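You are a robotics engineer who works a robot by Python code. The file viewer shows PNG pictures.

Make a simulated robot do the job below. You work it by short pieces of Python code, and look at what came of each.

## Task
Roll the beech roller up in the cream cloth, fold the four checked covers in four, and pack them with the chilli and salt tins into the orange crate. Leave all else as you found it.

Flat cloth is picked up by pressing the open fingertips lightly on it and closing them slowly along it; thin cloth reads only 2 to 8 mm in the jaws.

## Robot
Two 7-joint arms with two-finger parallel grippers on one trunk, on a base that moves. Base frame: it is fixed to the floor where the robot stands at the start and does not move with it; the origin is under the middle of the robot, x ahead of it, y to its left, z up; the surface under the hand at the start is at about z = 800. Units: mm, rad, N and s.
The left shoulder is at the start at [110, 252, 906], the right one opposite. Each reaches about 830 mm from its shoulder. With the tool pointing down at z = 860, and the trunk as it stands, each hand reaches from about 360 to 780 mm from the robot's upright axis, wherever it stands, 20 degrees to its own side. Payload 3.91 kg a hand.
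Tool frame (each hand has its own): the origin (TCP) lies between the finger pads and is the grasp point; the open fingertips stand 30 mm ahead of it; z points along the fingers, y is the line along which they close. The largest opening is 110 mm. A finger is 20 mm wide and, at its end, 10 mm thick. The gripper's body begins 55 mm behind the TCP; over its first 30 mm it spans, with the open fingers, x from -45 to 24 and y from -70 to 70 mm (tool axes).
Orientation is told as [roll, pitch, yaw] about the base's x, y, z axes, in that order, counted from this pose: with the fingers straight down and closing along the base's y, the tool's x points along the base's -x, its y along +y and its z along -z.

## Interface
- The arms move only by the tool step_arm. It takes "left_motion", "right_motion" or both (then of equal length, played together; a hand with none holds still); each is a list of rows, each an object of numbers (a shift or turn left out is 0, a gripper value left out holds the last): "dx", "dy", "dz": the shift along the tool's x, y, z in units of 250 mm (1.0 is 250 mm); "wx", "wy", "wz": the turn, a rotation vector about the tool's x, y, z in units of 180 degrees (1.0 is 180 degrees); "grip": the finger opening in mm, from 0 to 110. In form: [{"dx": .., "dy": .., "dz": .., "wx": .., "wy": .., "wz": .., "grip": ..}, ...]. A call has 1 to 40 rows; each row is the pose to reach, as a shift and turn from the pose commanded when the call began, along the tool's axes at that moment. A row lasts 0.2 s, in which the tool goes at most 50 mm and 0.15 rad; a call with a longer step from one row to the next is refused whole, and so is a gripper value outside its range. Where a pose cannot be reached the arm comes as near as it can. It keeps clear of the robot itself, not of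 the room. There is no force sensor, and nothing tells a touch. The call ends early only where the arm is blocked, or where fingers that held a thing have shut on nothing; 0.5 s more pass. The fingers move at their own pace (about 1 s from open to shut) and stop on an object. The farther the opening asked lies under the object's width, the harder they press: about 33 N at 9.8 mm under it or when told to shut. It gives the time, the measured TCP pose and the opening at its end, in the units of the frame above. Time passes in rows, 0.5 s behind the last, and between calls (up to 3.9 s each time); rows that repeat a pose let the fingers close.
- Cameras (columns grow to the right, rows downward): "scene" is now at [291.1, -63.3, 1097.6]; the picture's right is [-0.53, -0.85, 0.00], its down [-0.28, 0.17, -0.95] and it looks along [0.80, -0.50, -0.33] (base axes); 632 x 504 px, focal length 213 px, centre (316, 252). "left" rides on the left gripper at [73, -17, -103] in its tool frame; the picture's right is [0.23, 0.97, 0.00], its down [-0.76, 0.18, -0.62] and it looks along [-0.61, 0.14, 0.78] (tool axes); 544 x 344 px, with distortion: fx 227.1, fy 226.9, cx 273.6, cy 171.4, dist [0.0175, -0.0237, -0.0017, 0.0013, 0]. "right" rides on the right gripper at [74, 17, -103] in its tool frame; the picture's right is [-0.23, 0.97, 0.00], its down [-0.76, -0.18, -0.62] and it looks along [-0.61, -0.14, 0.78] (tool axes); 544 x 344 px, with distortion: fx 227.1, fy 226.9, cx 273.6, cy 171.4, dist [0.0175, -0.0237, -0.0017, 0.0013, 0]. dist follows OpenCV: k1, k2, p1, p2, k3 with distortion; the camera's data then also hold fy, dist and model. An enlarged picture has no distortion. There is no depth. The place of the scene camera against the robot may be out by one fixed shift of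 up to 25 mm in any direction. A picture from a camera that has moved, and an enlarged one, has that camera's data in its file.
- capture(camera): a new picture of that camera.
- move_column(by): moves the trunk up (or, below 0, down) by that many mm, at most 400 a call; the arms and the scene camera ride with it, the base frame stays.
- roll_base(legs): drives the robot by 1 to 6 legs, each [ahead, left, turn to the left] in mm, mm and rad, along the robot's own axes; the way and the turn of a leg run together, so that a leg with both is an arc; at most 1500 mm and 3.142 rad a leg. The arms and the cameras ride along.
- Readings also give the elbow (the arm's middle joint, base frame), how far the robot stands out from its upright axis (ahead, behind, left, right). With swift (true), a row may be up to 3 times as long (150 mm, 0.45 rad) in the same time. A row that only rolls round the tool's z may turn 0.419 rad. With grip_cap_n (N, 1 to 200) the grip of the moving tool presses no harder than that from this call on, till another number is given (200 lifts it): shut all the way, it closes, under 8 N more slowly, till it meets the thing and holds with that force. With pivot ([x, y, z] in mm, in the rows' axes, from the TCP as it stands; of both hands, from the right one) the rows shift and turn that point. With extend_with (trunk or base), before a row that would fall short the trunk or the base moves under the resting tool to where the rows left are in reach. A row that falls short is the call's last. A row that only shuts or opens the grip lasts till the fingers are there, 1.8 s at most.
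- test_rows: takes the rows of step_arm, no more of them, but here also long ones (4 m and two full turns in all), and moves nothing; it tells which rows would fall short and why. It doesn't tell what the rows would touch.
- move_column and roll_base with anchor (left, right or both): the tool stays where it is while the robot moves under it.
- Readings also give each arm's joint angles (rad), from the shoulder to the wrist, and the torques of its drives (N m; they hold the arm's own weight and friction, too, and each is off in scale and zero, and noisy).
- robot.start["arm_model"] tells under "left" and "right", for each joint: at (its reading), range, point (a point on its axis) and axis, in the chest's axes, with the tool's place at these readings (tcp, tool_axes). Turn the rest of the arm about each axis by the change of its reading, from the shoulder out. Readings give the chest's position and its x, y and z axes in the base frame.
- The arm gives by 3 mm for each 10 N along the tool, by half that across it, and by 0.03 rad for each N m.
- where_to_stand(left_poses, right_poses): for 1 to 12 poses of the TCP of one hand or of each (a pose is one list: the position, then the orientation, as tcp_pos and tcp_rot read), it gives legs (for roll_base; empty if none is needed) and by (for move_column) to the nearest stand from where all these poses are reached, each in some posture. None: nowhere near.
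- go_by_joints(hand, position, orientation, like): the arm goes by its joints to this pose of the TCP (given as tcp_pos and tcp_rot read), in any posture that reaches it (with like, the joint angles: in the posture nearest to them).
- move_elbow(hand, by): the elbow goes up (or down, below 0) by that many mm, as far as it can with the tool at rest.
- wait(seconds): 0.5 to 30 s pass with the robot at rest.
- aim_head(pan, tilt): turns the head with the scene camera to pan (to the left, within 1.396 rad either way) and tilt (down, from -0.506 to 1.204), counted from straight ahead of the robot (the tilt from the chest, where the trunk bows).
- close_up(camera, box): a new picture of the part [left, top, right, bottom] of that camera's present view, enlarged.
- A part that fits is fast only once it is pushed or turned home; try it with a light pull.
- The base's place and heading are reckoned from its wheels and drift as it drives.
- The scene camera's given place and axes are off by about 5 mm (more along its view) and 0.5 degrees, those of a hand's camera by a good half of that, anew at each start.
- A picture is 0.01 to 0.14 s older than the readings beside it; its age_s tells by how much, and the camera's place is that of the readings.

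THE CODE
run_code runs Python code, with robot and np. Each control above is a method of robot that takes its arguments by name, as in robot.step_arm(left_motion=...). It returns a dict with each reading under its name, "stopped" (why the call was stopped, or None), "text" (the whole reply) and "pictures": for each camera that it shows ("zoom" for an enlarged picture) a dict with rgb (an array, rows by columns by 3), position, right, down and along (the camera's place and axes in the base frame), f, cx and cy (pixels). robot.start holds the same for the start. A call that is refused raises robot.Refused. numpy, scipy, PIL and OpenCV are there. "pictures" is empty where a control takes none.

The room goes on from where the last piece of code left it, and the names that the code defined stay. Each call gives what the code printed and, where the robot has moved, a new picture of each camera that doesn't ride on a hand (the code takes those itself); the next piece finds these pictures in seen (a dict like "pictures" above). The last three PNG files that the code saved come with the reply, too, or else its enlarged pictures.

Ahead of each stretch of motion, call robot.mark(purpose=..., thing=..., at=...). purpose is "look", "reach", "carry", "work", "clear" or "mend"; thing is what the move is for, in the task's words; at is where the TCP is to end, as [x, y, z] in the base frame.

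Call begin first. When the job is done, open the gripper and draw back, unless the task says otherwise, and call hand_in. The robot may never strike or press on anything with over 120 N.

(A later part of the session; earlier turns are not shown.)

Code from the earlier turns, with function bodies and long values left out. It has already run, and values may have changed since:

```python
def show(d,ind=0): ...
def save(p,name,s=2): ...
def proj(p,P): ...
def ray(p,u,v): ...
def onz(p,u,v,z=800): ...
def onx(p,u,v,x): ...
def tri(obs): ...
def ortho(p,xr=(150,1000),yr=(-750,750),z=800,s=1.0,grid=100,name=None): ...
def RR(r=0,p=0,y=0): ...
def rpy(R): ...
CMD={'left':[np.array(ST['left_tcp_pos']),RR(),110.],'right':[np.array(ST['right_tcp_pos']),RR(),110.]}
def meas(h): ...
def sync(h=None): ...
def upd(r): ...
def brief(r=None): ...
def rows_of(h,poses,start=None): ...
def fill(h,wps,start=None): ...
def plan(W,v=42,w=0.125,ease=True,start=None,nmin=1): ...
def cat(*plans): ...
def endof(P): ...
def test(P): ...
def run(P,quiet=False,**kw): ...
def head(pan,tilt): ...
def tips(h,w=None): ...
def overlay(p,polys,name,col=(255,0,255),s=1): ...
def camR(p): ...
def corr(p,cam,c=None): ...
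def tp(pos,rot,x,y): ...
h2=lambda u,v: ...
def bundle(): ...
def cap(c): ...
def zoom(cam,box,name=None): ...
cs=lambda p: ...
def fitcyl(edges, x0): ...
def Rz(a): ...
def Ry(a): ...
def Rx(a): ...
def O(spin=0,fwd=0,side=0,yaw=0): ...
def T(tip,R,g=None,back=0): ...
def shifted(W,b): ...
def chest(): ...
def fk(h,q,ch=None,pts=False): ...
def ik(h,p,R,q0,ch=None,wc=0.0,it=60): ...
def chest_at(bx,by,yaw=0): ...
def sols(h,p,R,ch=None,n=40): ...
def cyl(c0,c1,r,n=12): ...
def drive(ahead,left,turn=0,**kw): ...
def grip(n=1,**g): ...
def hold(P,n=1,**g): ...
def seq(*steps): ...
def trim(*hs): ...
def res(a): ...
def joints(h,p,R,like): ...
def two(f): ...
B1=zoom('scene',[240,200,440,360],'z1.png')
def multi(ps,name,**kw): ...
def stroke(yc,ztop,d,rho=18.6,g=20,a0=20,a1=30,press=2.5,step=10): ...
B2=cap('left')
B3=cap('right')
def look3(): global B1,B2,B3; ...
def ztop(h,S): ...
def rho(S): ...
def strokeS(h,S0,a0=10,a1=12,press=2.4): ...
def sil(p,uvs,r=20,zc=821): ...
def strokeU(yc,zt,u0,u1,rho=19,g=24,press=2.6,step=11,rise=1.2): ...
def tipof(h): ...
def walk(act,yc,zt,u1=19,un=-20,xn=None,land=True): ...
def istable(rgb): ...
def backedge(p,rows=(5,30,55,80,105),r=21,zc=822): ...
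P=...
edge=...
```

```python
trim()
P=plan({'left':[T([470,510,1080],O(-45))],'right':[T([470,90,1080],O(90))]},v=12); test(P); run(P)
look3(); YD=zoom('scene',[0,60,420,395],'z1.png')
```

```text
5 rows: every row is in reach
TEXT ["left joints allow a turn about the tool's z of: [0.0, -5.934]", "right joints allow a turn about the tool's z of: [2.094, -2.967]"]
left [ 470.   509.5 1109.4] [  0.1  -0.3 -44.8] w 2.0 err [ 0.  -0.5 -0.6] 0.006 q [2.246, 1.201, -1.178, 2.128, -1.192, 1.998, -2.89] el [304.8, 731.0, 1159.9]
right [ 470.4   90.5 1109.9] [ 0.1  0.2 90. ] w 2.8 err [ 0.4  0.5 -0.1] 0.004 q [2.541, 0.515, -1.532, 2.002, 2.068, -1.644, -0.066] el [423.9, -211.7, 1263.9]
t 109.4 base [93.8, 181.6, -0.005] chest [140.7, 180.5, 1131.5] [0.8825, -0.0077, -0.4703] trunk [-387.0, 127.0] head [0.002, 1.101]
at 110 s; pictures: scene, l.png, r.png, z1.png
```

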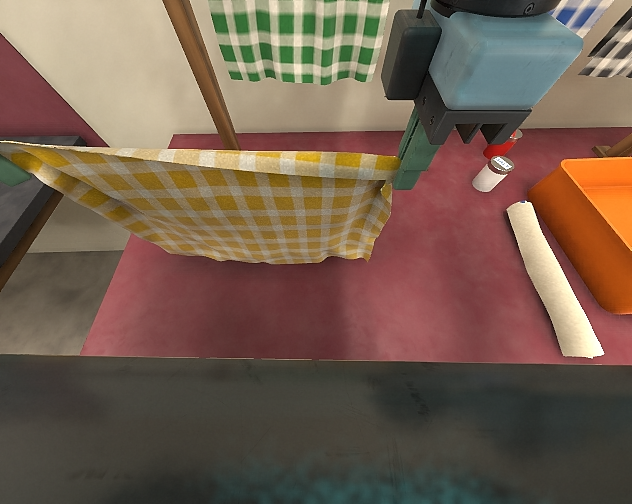

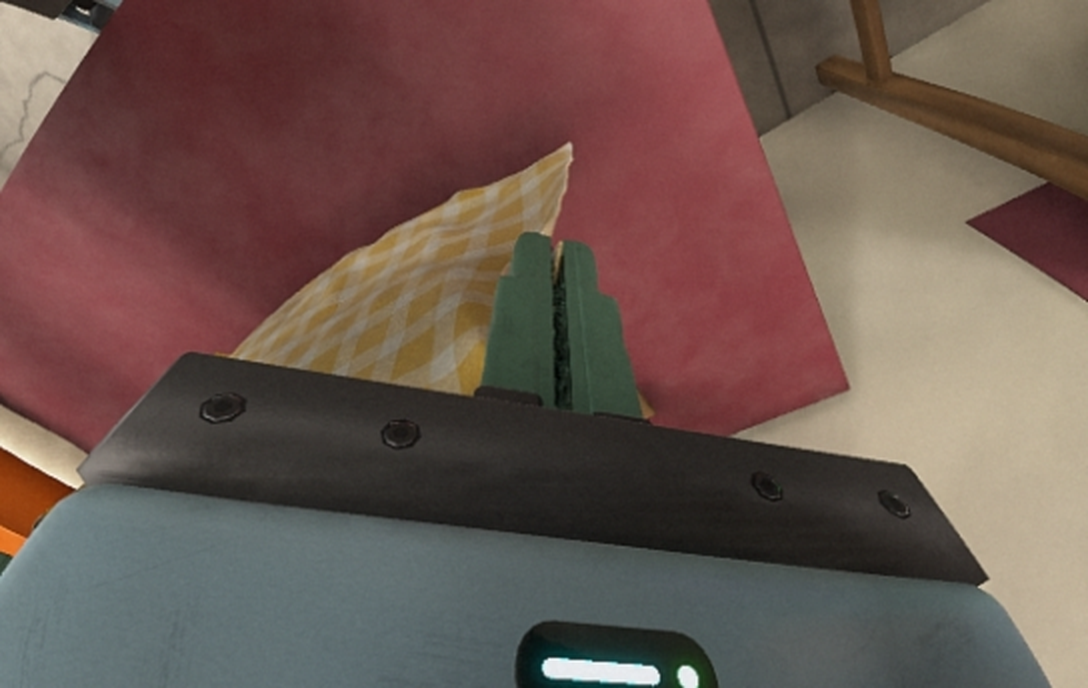

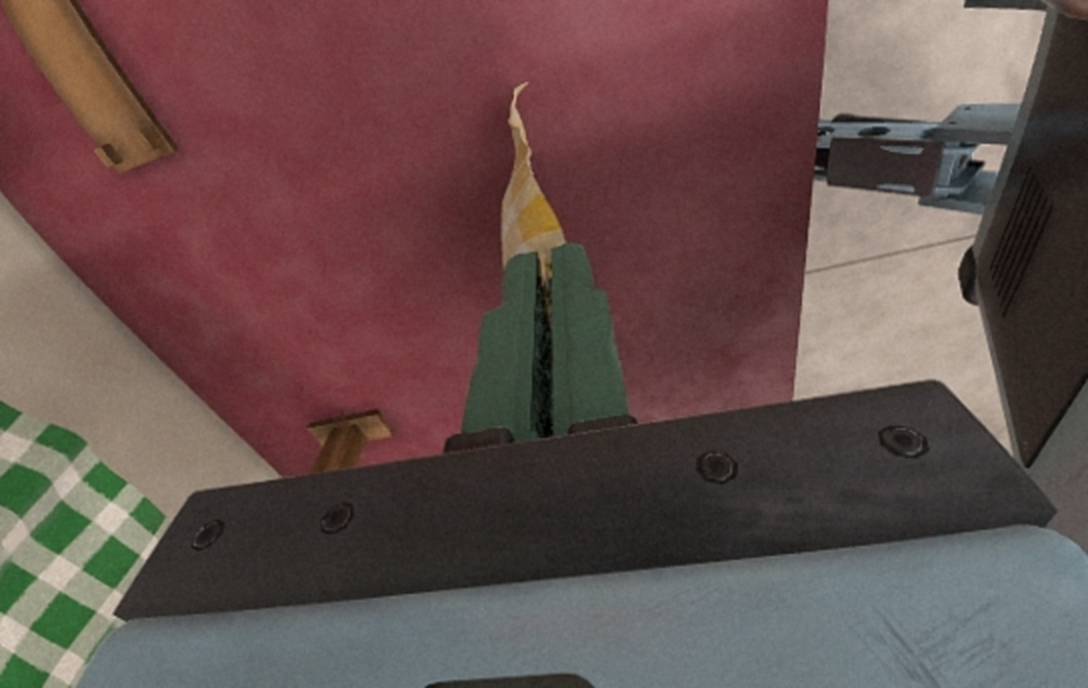

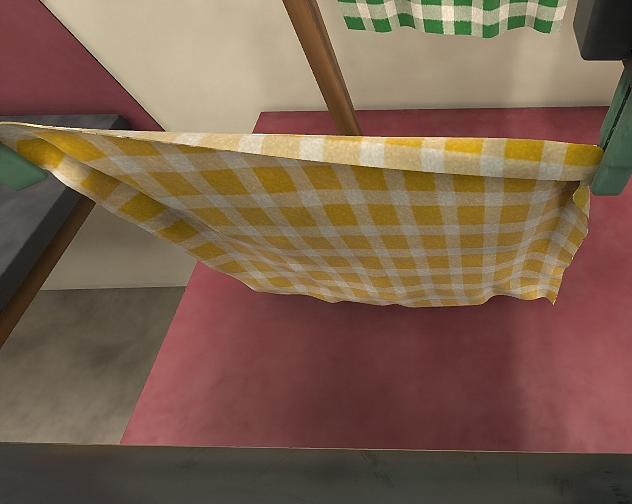

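```python
print('BR',tri([(YD,553,303),(B3,*h2(527,83))]))
robot.mark(purpose='work',thing='yellow checked cover, lay down and fold in half',at=[600,512,840])
pts=[(560,1082),(612,1062),(590,1025),(510,962),(420,908)]
P=plan({'left':[T([x,512,z],O(-45+5*i)) for i,(x,z) in enumerate(pts)],'right':[T([x,89,z],O(90)) for x,z in pts]},v=[28,18,16,22,22]); test(P); run(P)
look3(); ortho(B1,xr=(380,700),yr=(0,600),z=804,s=2,grid=50,name='o1.png');
```

```text
BR (array([481.3,  72.8, 843.1]), [2.8, 2.8])
20 rows: left hand would fall short: row 3, 4, 5, 6, 7, 8 (row 3: joint 6, 7 at its end (1 is at the shoulder); short by 7.0 mm and 0.0 rad; another posture of the arm reaches the last pose; with extend_with the robot looks for a place from which the rows are in reach)
TEXT ['left hand out of reach, approached as far as the arm can: row 3 (row 3: joint 6, 7 at its end (1 is at the shoulder); short by 7.0 mm and 0.0 rad)', "left joints allow a turn about the tool's z of: [0.0, -6.109]", "right joints allow a turn about the tool's z of: [3.491, -2.793]"]
left [ 535.6  510.  1111.6] [  0.1  -0.3 -44.8] w 2.0 err [115.6  -2.  173.6] 0.346 q [2.213, 1.068, -1.204, 1.899, -1.321, 2.011, -3.014] el [344.1, 709.0, 1161.9]
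right [ 543.2   89.1 1112. ] [ 0.2  0.2 90.1] w 2.8 err [123.2   0.1 174. ] 0.005 q [2.492, 0.463, -1.573, 1.749, 1.991, -1.693, -0.269] el [436.8, -195.9, 1253.9]
t 111.5 base [93.8, 181.6, -0.005] chest [140.2, 180.7, 1132.6] [0.8834, -0.0078, -0.4686] trunk [-387.0, 127.0] head [0.002, 1.101]
Traceback (most recent call last):
  File "code70", line 5, in <module>
    P=plan({'left':[T([x,512,z],O(-45+5*i)) for i,(x,z) in enumerate(pts)],'right':[T([x,89,z],O(90)) for x,z in pts]},v=[28,18,16,22,22]); test(P); run(P)
                                                                                                                                                     ~~~^^^
  File "code6", line 87, in run
    brief(r); raise RuntimeError('stopped')
              ^^^^^^^^^^^^^^^^^^^^^^^^^^^^^
RuntimeError: stopped
at 112 s; pictures: scene
```

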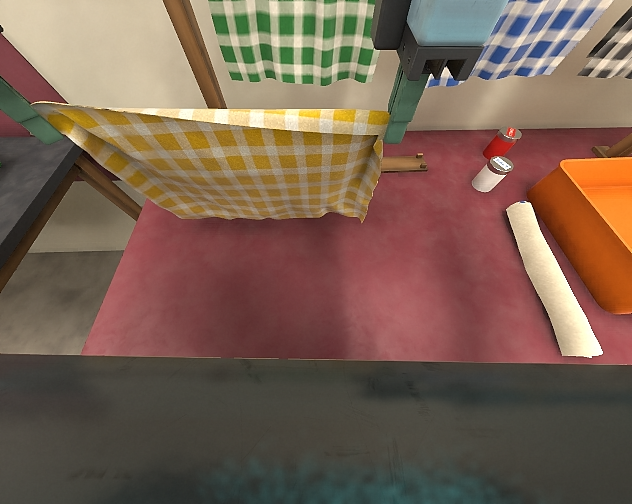

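```python
def go(P,**kw):
    r=test(P)
    if r is None or 'short' in r['text']: raise RuntimeError('test failed, nothing moved')
    return run(P,**kw)
trim(); CMD['left'][1]=O(-45); CMD['right'][1]=O(90)
pts=[(606,1064),(588,1025),(510,962),(420,908)]
OL=[O(-25,10),O(-20,7),O(-20,0),O(-20,0)]
P=plan({'left':[T([x,512,z],R) for R,(x,z) in zip(OL,pts)],'right':[T([x,89,z],O(90)) for x,z in pts]},v=[22,16,22,22]); go(P)
look3(); ortho(B1,xr=(380,700),yr=(0,600),z=804,s=2,grid=50,name='o1.png');
```

```text
17 rows: every row is in reach
TEXT ["left joints allow a turn about the tool's z of: [0.524, -5.411]", "right joints allow a turn about the tool's z of: [2.793, -3.142]"]
left [421.2 509.4 937.5] [  0.   -0.4 -19.8] w 2.2 err [ 1.2 -2.6 -0.5] 0.008 q [1.909, 1.438, -1.408, 2.461, -1.574, 1.592, -2.456] el [236.2, 758.1, 1118.8]
right [420.5  88.9 938.6] [-0.3 -0.1 90. ] w 2.8 err [ 0.5 -0.1  0.6] 0.005 q [2.264, 0.518, -1.759, 2.33, 1.641, -1.386, 0.209] el [452.1, -213.0, 1183.1]
t 119.1 base [93.8, 181.6, -0.005] chest [139.8, 180.6, 1134.5] [0.8847, -0.0078, -0.466] trunk [-387.0, 127.0] head [0.002, 1.101]
at 120 s; pictures: scene, l.png, r.png, o1.png
```

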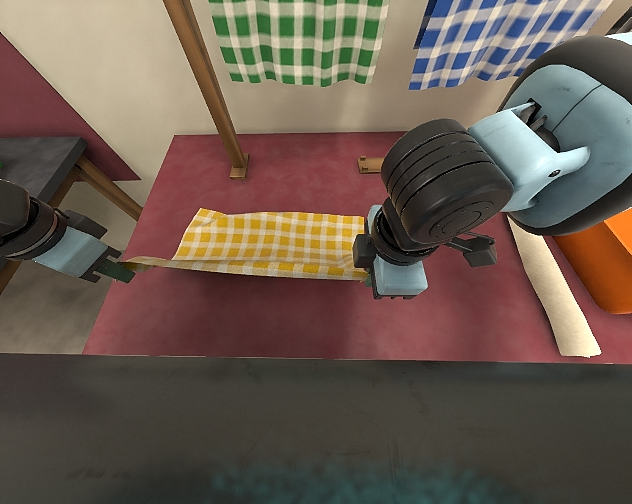

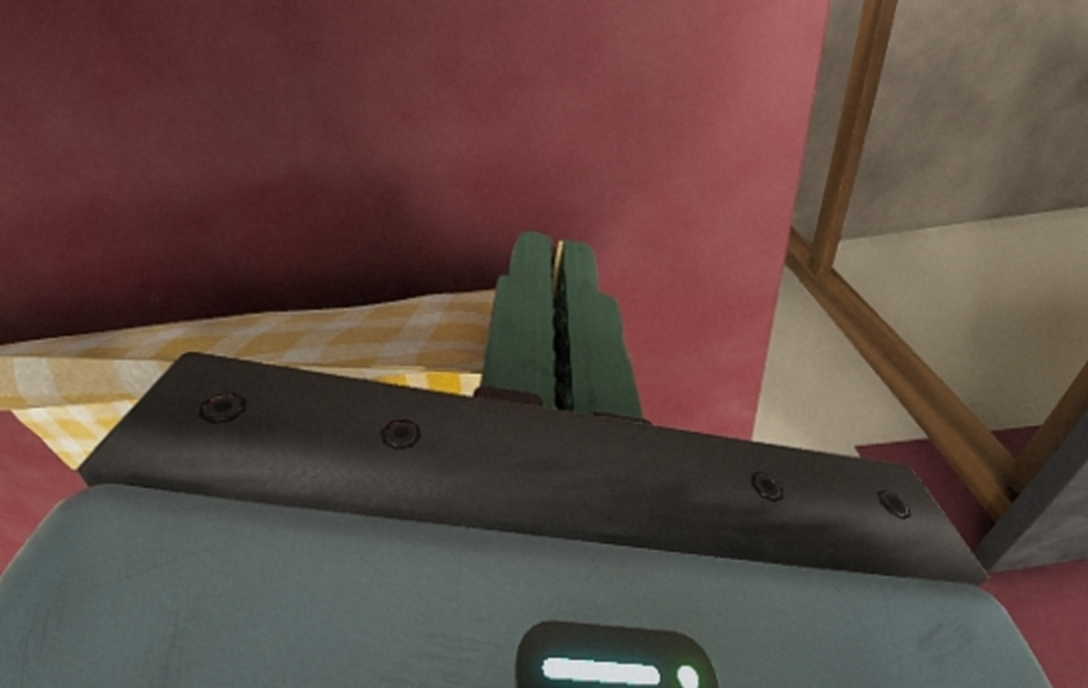

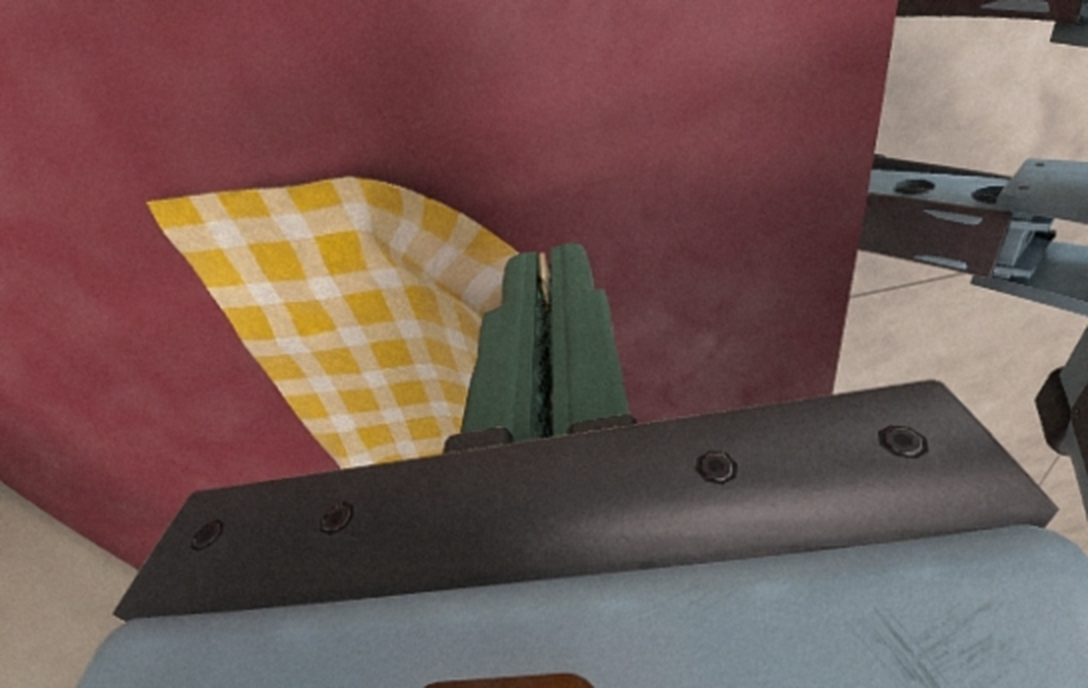

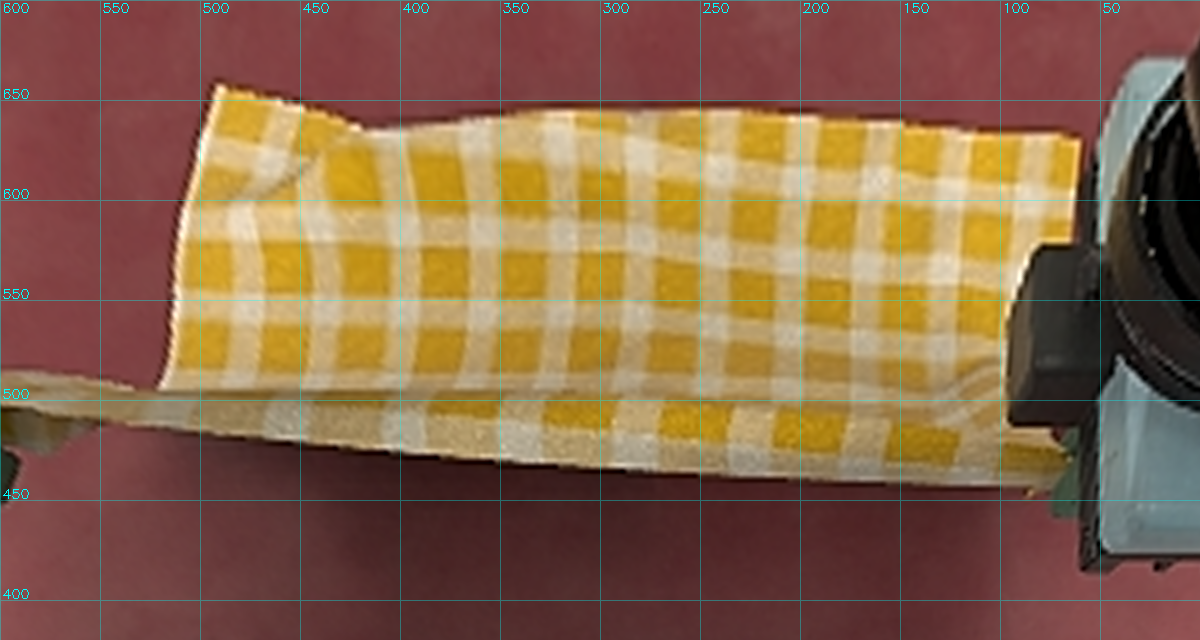

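```python
trim()
pr=[(485,87,915),(548,83,902),(595,79,868),(618,77,834),(625,76,813)]
pl=[(492,507,915),(560,503,902),(610,500,868),(635,498,834),(643,497,813)]
P=plan({'left':[T(p,O(-20)) for p in pl],'right':[T(p,O(90)) for p in pr]},v=[24,22,20,15,10]); go(P)
look3(); ortho(B1,xr=(420,720),yr=(0,600),z=806,s=2,grid=50,name='o1.png');
```

```text
16 rows: every row is in reach
TEXT ["left joints allow a turn about the tool's z of: [0.175, -5.76]", "right joints allow a turn about the tool's z of: [3.665, -2.443]"]
left [643.  498.1 844.5] [  0.2  -0.4 -19.7] w 2.2 err [0.  1.1 1.5] 0.010 q [1.813, 0.892, -1.482, 1.576, -1.73, 1.464, -2.791] el [388.0, 671.1, 1070.0]
right [624.3  76.1 843.1] [ 0.2  0.1 89.9] w 2.8 err [-0.7  0.1  0.1] 0.005 q [2.059, 0.403, -1.843, 1.546, 1.581, -1.302, -0.436] el [472.0, -178.2, 1115.0]
t 123.1 base [93.8, 181.6, -0.005] chest [140.3, 180.5, 1132.6] [0.8834, -0.0077, -0.4686] trunk [-387.0, 127.0] head [0.002, 1.101]
at 123 s; pictures: scene, l.png, r.png, o1.png
```

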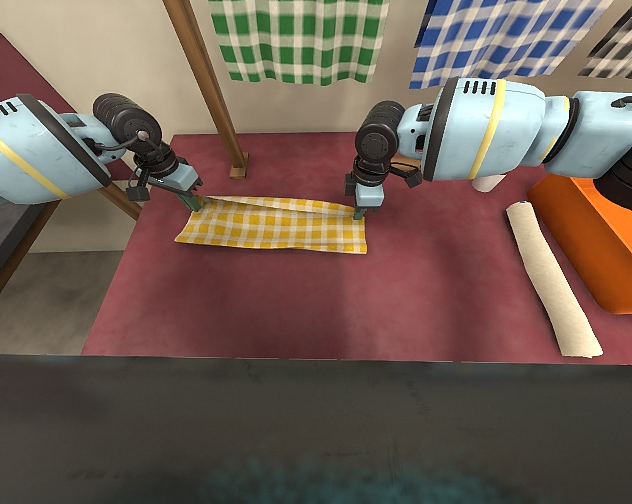

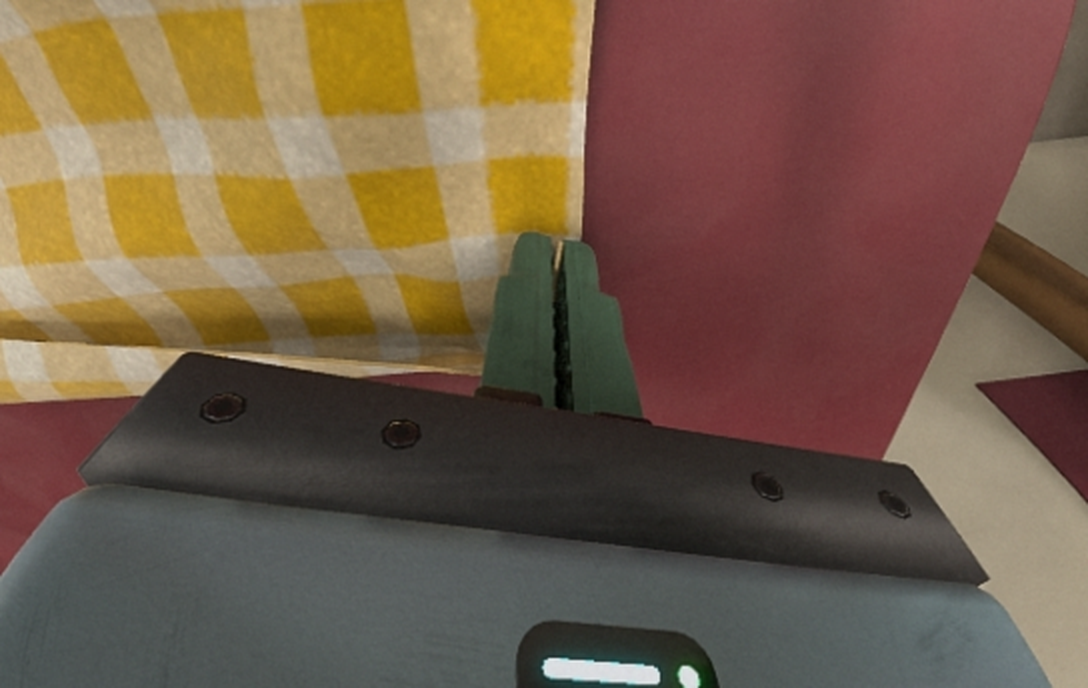

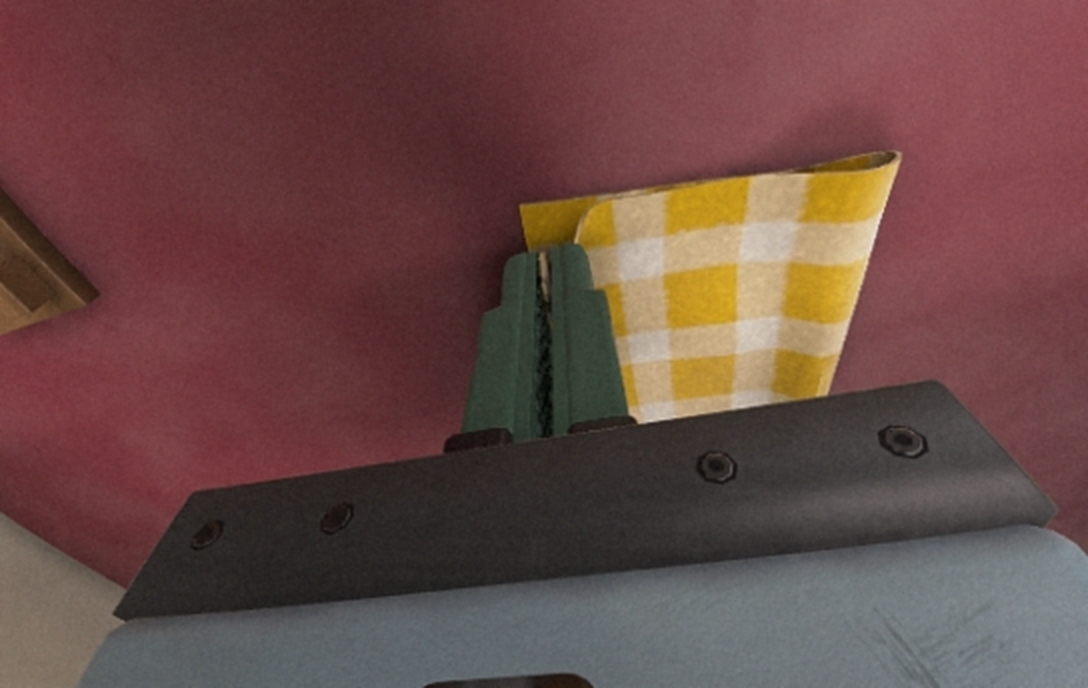

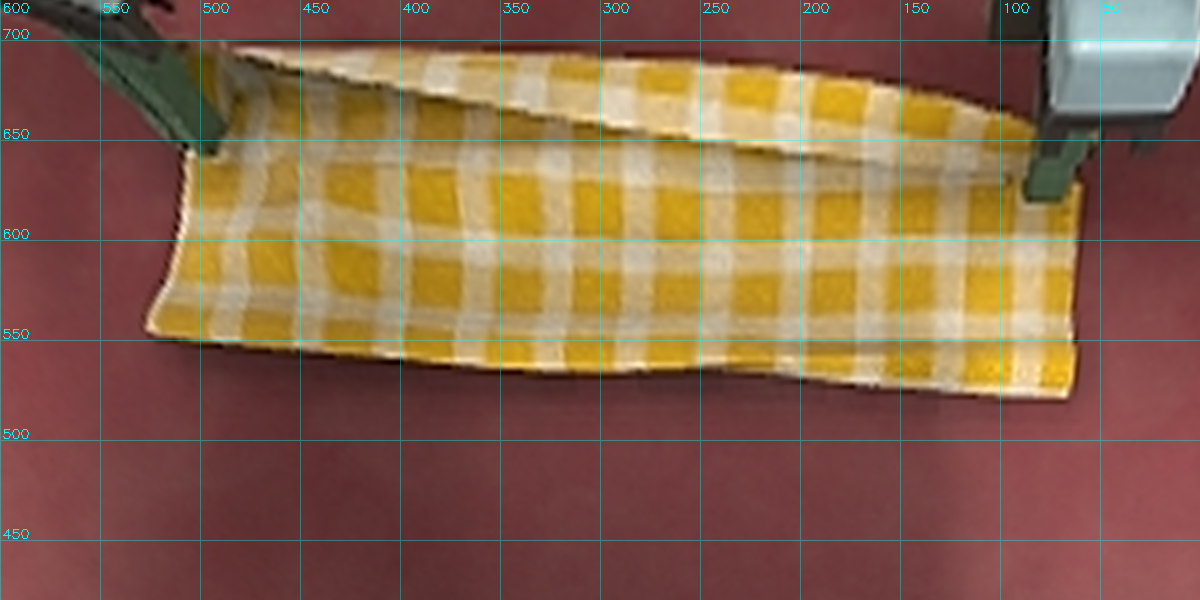

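```python
P=plan({'left':[T([630,499,838],O(-20)),T([608,501,836],O(-20)),T([615,500,812],O(-20))],'right':[T([612,76,838],O(90)),T([592,77,836],O(90)),T([600,76,812],O(90))]},v=12); go(P)
look3(); ortho(B1,xr=(420,720),yr=(0,600),z=806,s=2,grid=50,name='o1.png');
```

```text
8 rows: every row is in reach
TEXT ["left joints allow a turn about the tool's z of: [0.175, -5.76]", "right joints allow a turn about the tool's z of: [3.316, -2.618]"]
left [614.9 500.5 843. ] [  0.1  -0.4 -19.8] w 2.2 err [-0.1  0.5  1. ] 0.008 q [1.81, 0.963, -1.501, 1.702, -1.733, 1.45, -2.737] el [371.0, 686.8, 1072.9]
right [599.4  76.6 841.8] [ 0.1  0.  89.9] w 2.8 err [-0.6  0.6 -0.2] 0.003 q [2.068, 0.436, -1.859, 1.658, 1.557, -1.288, -0.356] el [469.0, -188.9, 1118.0]
t 125.1 base [93.8, 181.6, -0.005] chest [140.4, 180.5, 1132.9] [0.8835, -0.0077, -0.4684] trunk [-387.0, 127.0] head [0.002, 1.101]
at 125 s; pictures: scene, l.png, r.png, o1.png
```

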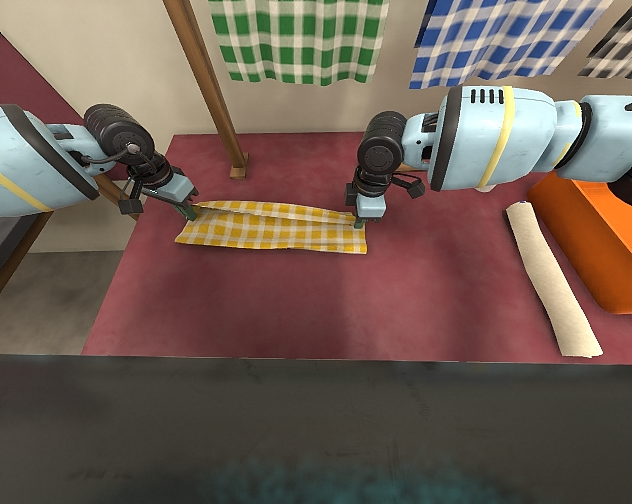

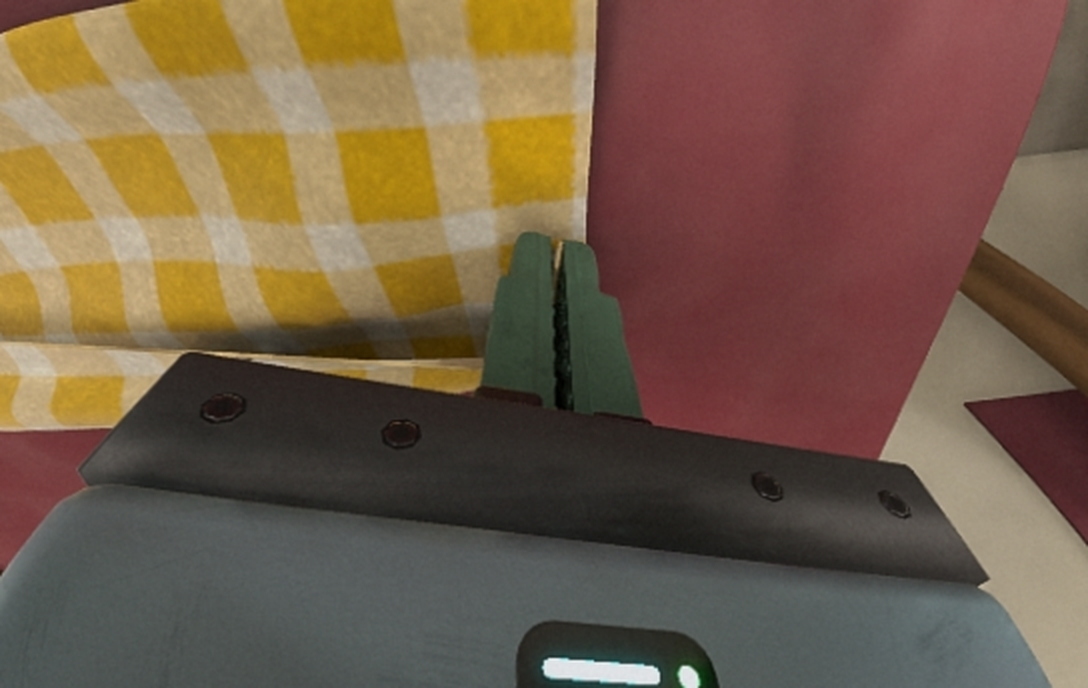

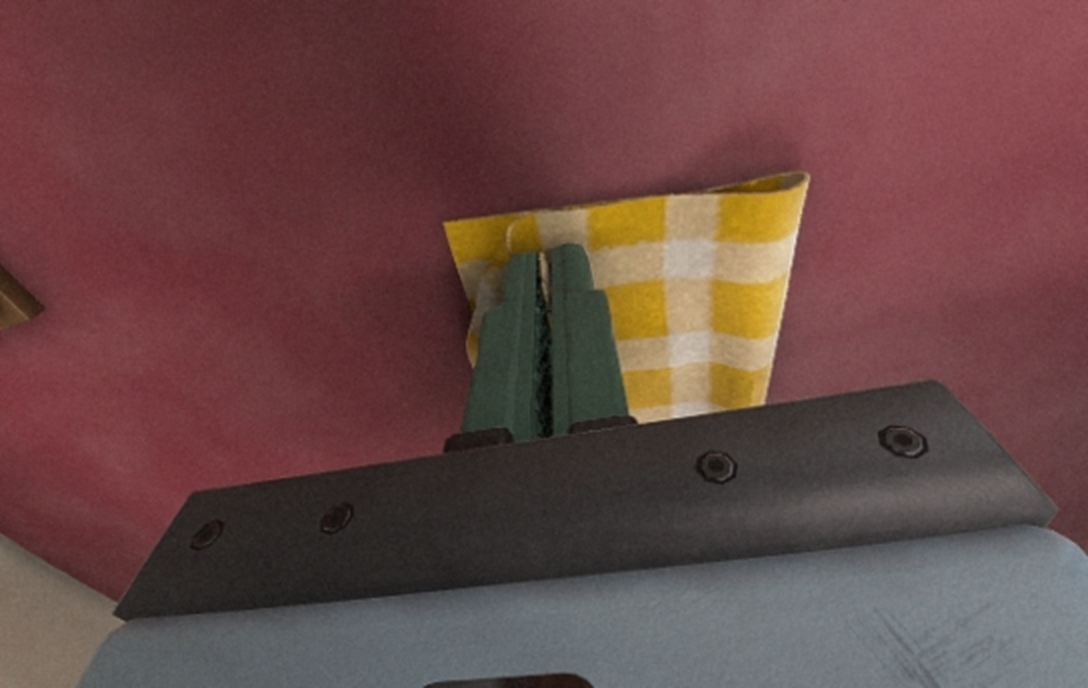

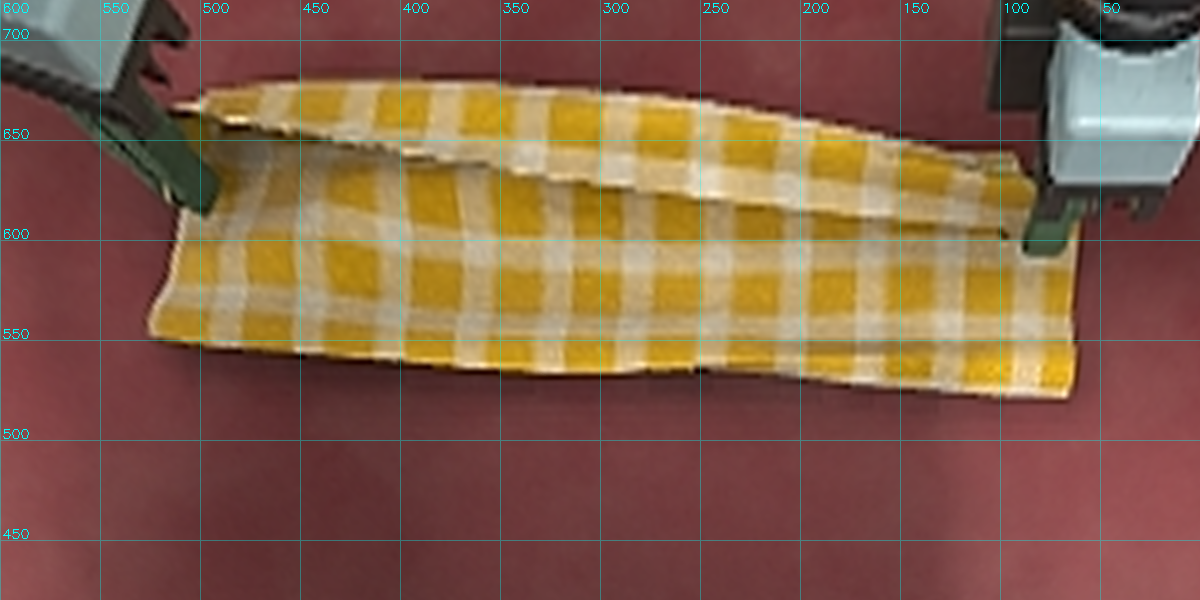

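```python
robot.mark(purpose='mend',thing='yellow checked cover, move the fold to the middle',at=[604,76,843])
trim()
pr=[(590,76,850),(555,76,900),(510,76,922),(478,76,893),(520,76,897),(566,76,880),(596,76,845),(606,76,813)]
dl=[(16,425),(22,425),(24,425),(24,425),(24,425),(24,424),(24,424),(24,423)]
P=plan({'left':[T(np.array(p)+[d[0],d[1],0],O(-20)) for p,d in zip(pr,dl)],'right':[T(p,O(90)) for p in pr]},v=[20,22,22,16,18,20,16,10]); go(P)
look3(); ortho(B1,xr=(420,720),yr=(0,600),z=806,s=2,grid=50,name='o1.png');
```

```text
22 rows: every row is in reach
TEXT ["left joints allow a turn about the tool's z of: [0.175, -5.76]", "right joints allow a turn about the tool's z of: [3.316, -2.618]"]
left [629.9 499.9 843.1] [  0.1  -0.4 -19.7] w 2.0 err [-0.1  0.9  0.1] 0.009 q [1.813, 0.927, -1.492, 1.635, -1.73, 1.457, -2.765] el [380.1, 679.1, 1071.2]
right [606.5  76.3 843.4] [ 0.1  0.1 89.9] w 2.8 err [0.5 0.3 0.4] 0.003 q [2.072, 0.428, -1.861, 1.628, 1.567, -1.29, -0.377] el [470.0, -185.9, 1119.2]
t 130.0 base [93.8, 181.6, -0.005] chest [140.3, 180.6, 1132.7] [0.8834, -0.0078, -0.4686] trunk [-387.0, 127.0] head [0.002, 1.101]
at 130 s; pictures: scene, l.png, r.png, o1.png
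```

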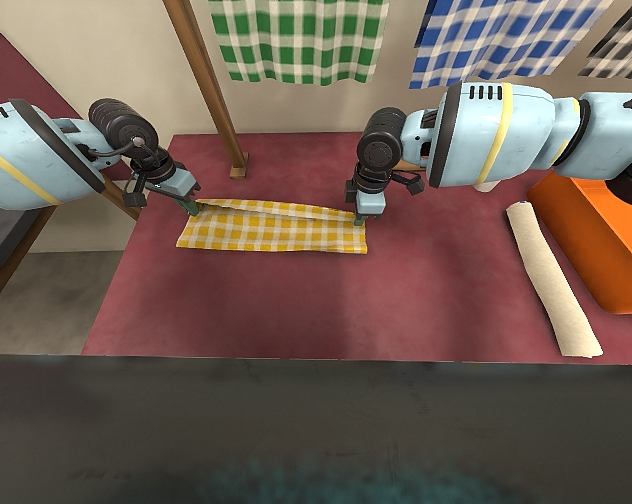

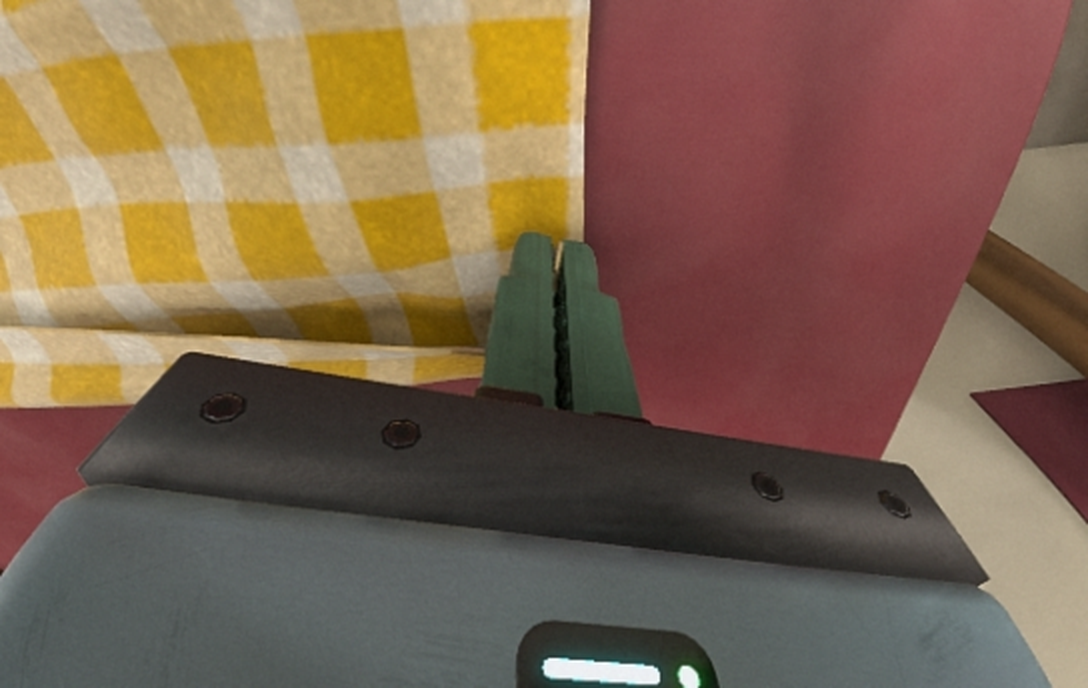

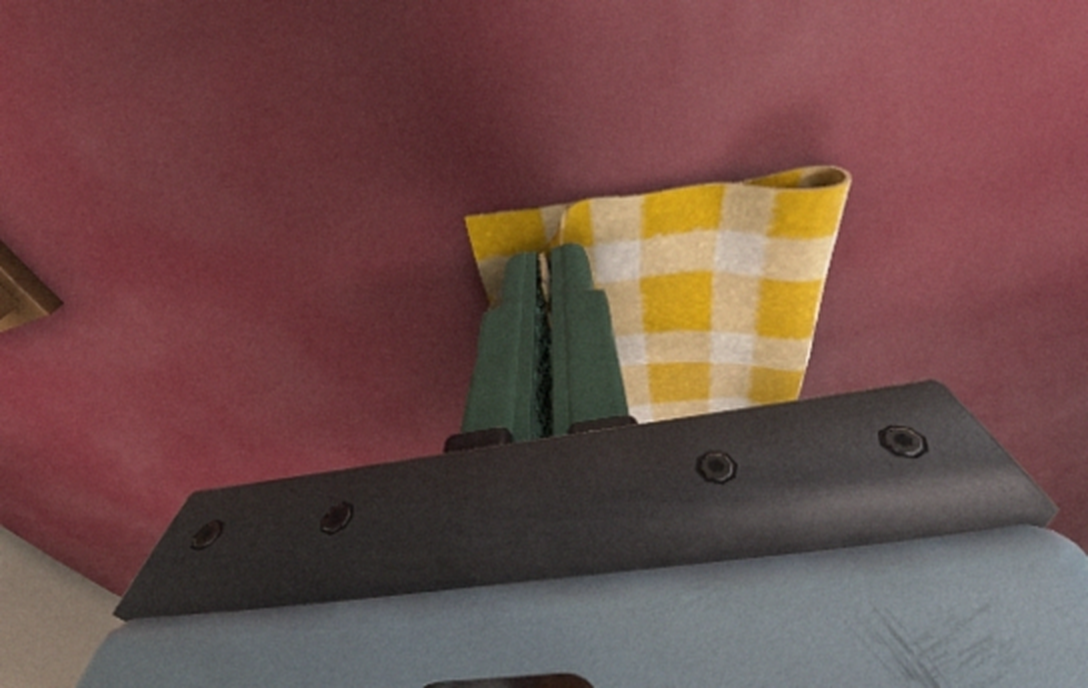

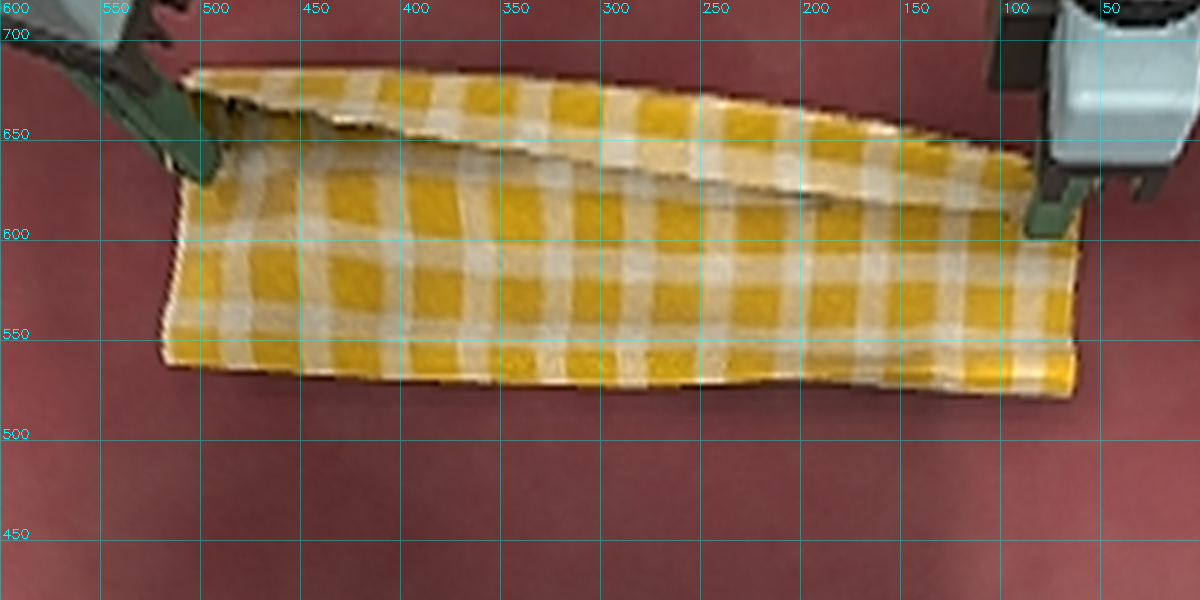

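```python
trim()
pr=[(590,76,848),(553,76,888),(515,76,898),(497,76,870),(530,76,878),(570,76,864),(594,76,836),(602,76,812)]
dl=[(22,424),(20,424),(16,424),(14,424),(16,424),(20,424),(22,424),(23,423)]
P=plan({'left':[T(np.array(p)+[d[0],d[1],0],O(-20)) for p,d in zip(pr,dl)],'right':[T(p,O(90)) for p in pr]},v=[20,22,20,12,16,18,16,10]); go(P)
look3(); ortho(B1,xr=(420,720),yr=(0,600),z=806,s=2,grid=50,name='o1.png');
```

```text
21 rows: every row is in reach
TEXT ["left joints allow a turn about the tool's z of: [0.175, -5.76]", "right joints allow a turn about the tool's z of: [3.316, -2.618]"]
left [625.  498.  841.7] [  0.1  -0.4 -19.8] w 2.0 err [ 0.  -1.  -0.3] 0.008 q [1.815, 0.935, -1.504, 1.658, -1.731, 1.449, -2.751] el [377.9, 681.1, 1072.0]
right [601.9  75.6 841.5] [ 0.1  0.1 89.9] w 2.8 err [-0.1 -0.4 -0.5] 0.003 q [2.07, 0.435, -1.861, 1.648, 1.559, -1.288, -0.365] el [469.0, -188.1, 1118.0]
t 134.6 base [93.8, 181.6, -0.005] chest [140.3, 180.6, 1132.7] [0.8834, -0.0078, -0.4685] trunk [-387.0, 127.0] head [0.002, 1.101]
at 135 s; pictures: scene, l.png, r.png, o1.png
```

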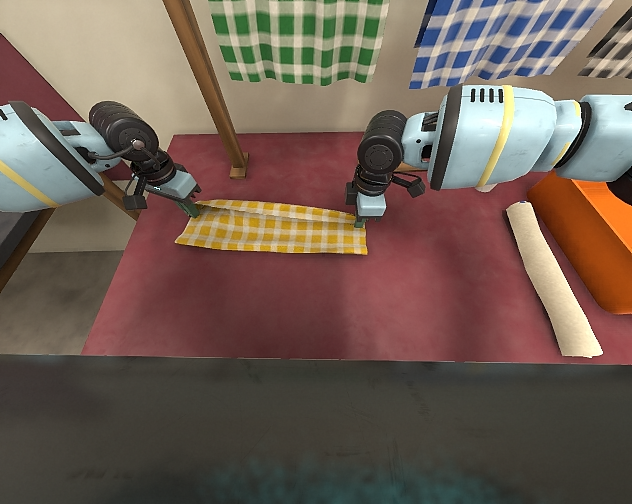

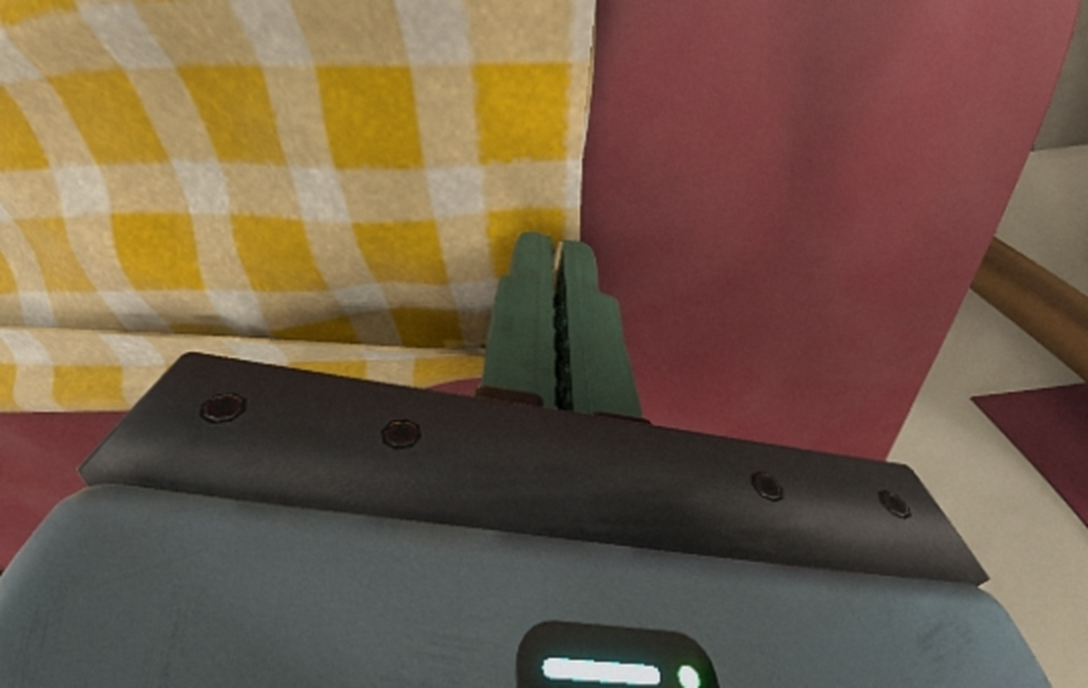

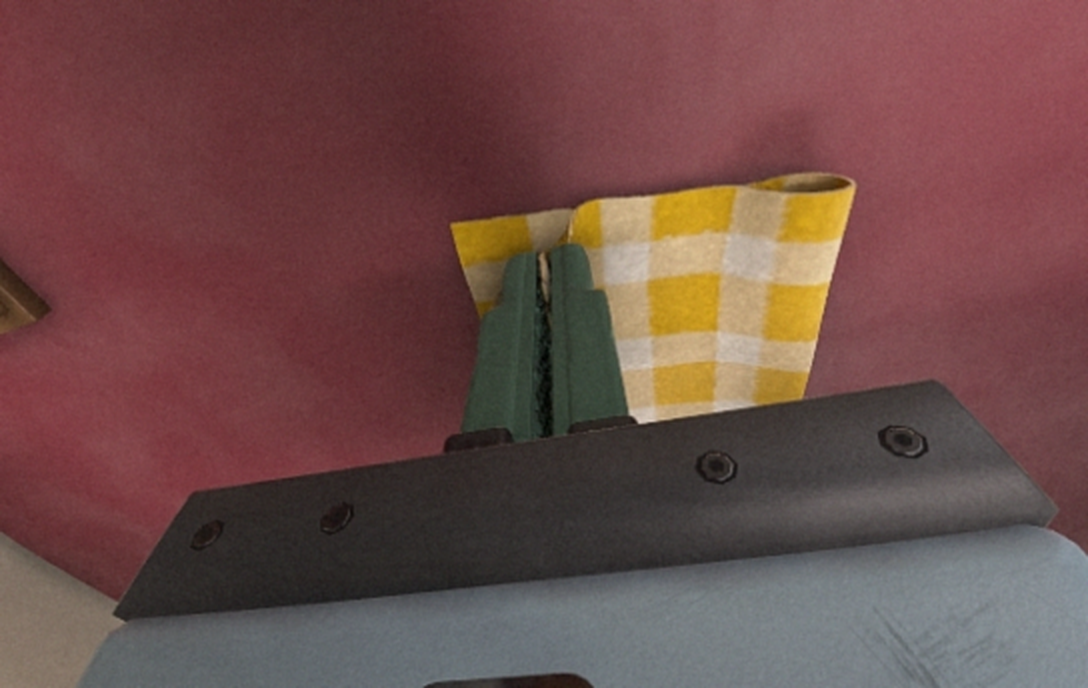

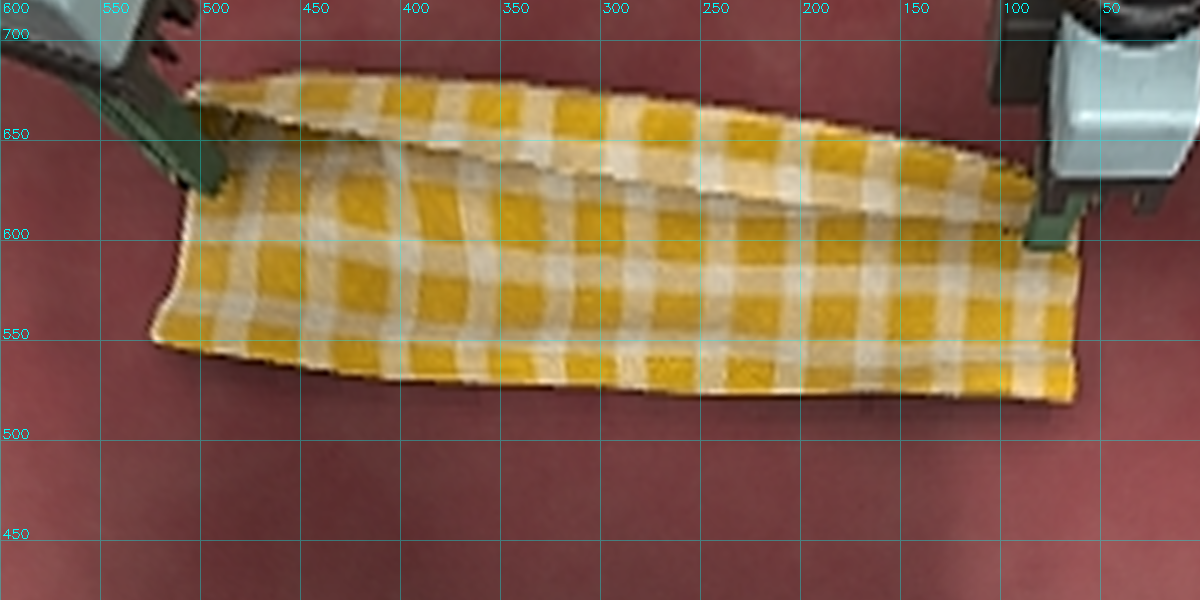

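```python
robot.mark(purpose='clear',thing='yellow checked cover',at=[600,-20,910])
trim()
tl,tr=tipof('left'),tipof('right')
P=seq(('g',{'left':26,'right':26},1),({'left':[T(tl+[6,6,14],O(-20),30),T(tl+[8,14,50],O(-15),36),T(tl+[-20,10,85],O(-10),45)],'right':[T(tr+[8,-6,14],O(90),30),T(tr+[10,-25,50],O(90),36),T(tr+[-20,-110,85],O(70),45)]},dict(v=[10,22,35])))
go(P); look3(); YD=zoom('scene',[165,150,385,326]); ortho(YD,xr=(450,720),yr=(0,600),z=806,s=2,grid=50,name='o1.png');
```

```text
9 rows: every row is in reach
TEXT ["left joints allow a turn about the tool's z of: [0.349, -5.585]", "right joints allow a turn about the tool's z of: [3.142, -2.793]"]
left [605.1 509.7 927. ] [ 0.  -0.5 -9.7] w 44.0 err [0.1 1.7 0.3] 0.011 q [1.932, 1.023, -1.419, 1.78, -1.632, 1.62, -2.553] el [359.9, 699.9, 1102.1]
right [581.7 -35.5 925.9] [-0.1  0.2 70. ] w 44.0 err [-0.2 -1.1 -0.6] 0.004 q [2.253, 0.775, -1.84, 1.876, 1.662, -1.407, -0.155] el [409.1, -285.9, 1164.0]
t 137.1 base [93.8, 181.6, -0.005] chest [140.5, 180.7, 1132.1] [0.8828, -0.0077, -0.4697] trunk [-387.0, 127.0] head [0.002, 1.101]
at 137 s; pictures: scene, l.png, r.png, o1.png
```

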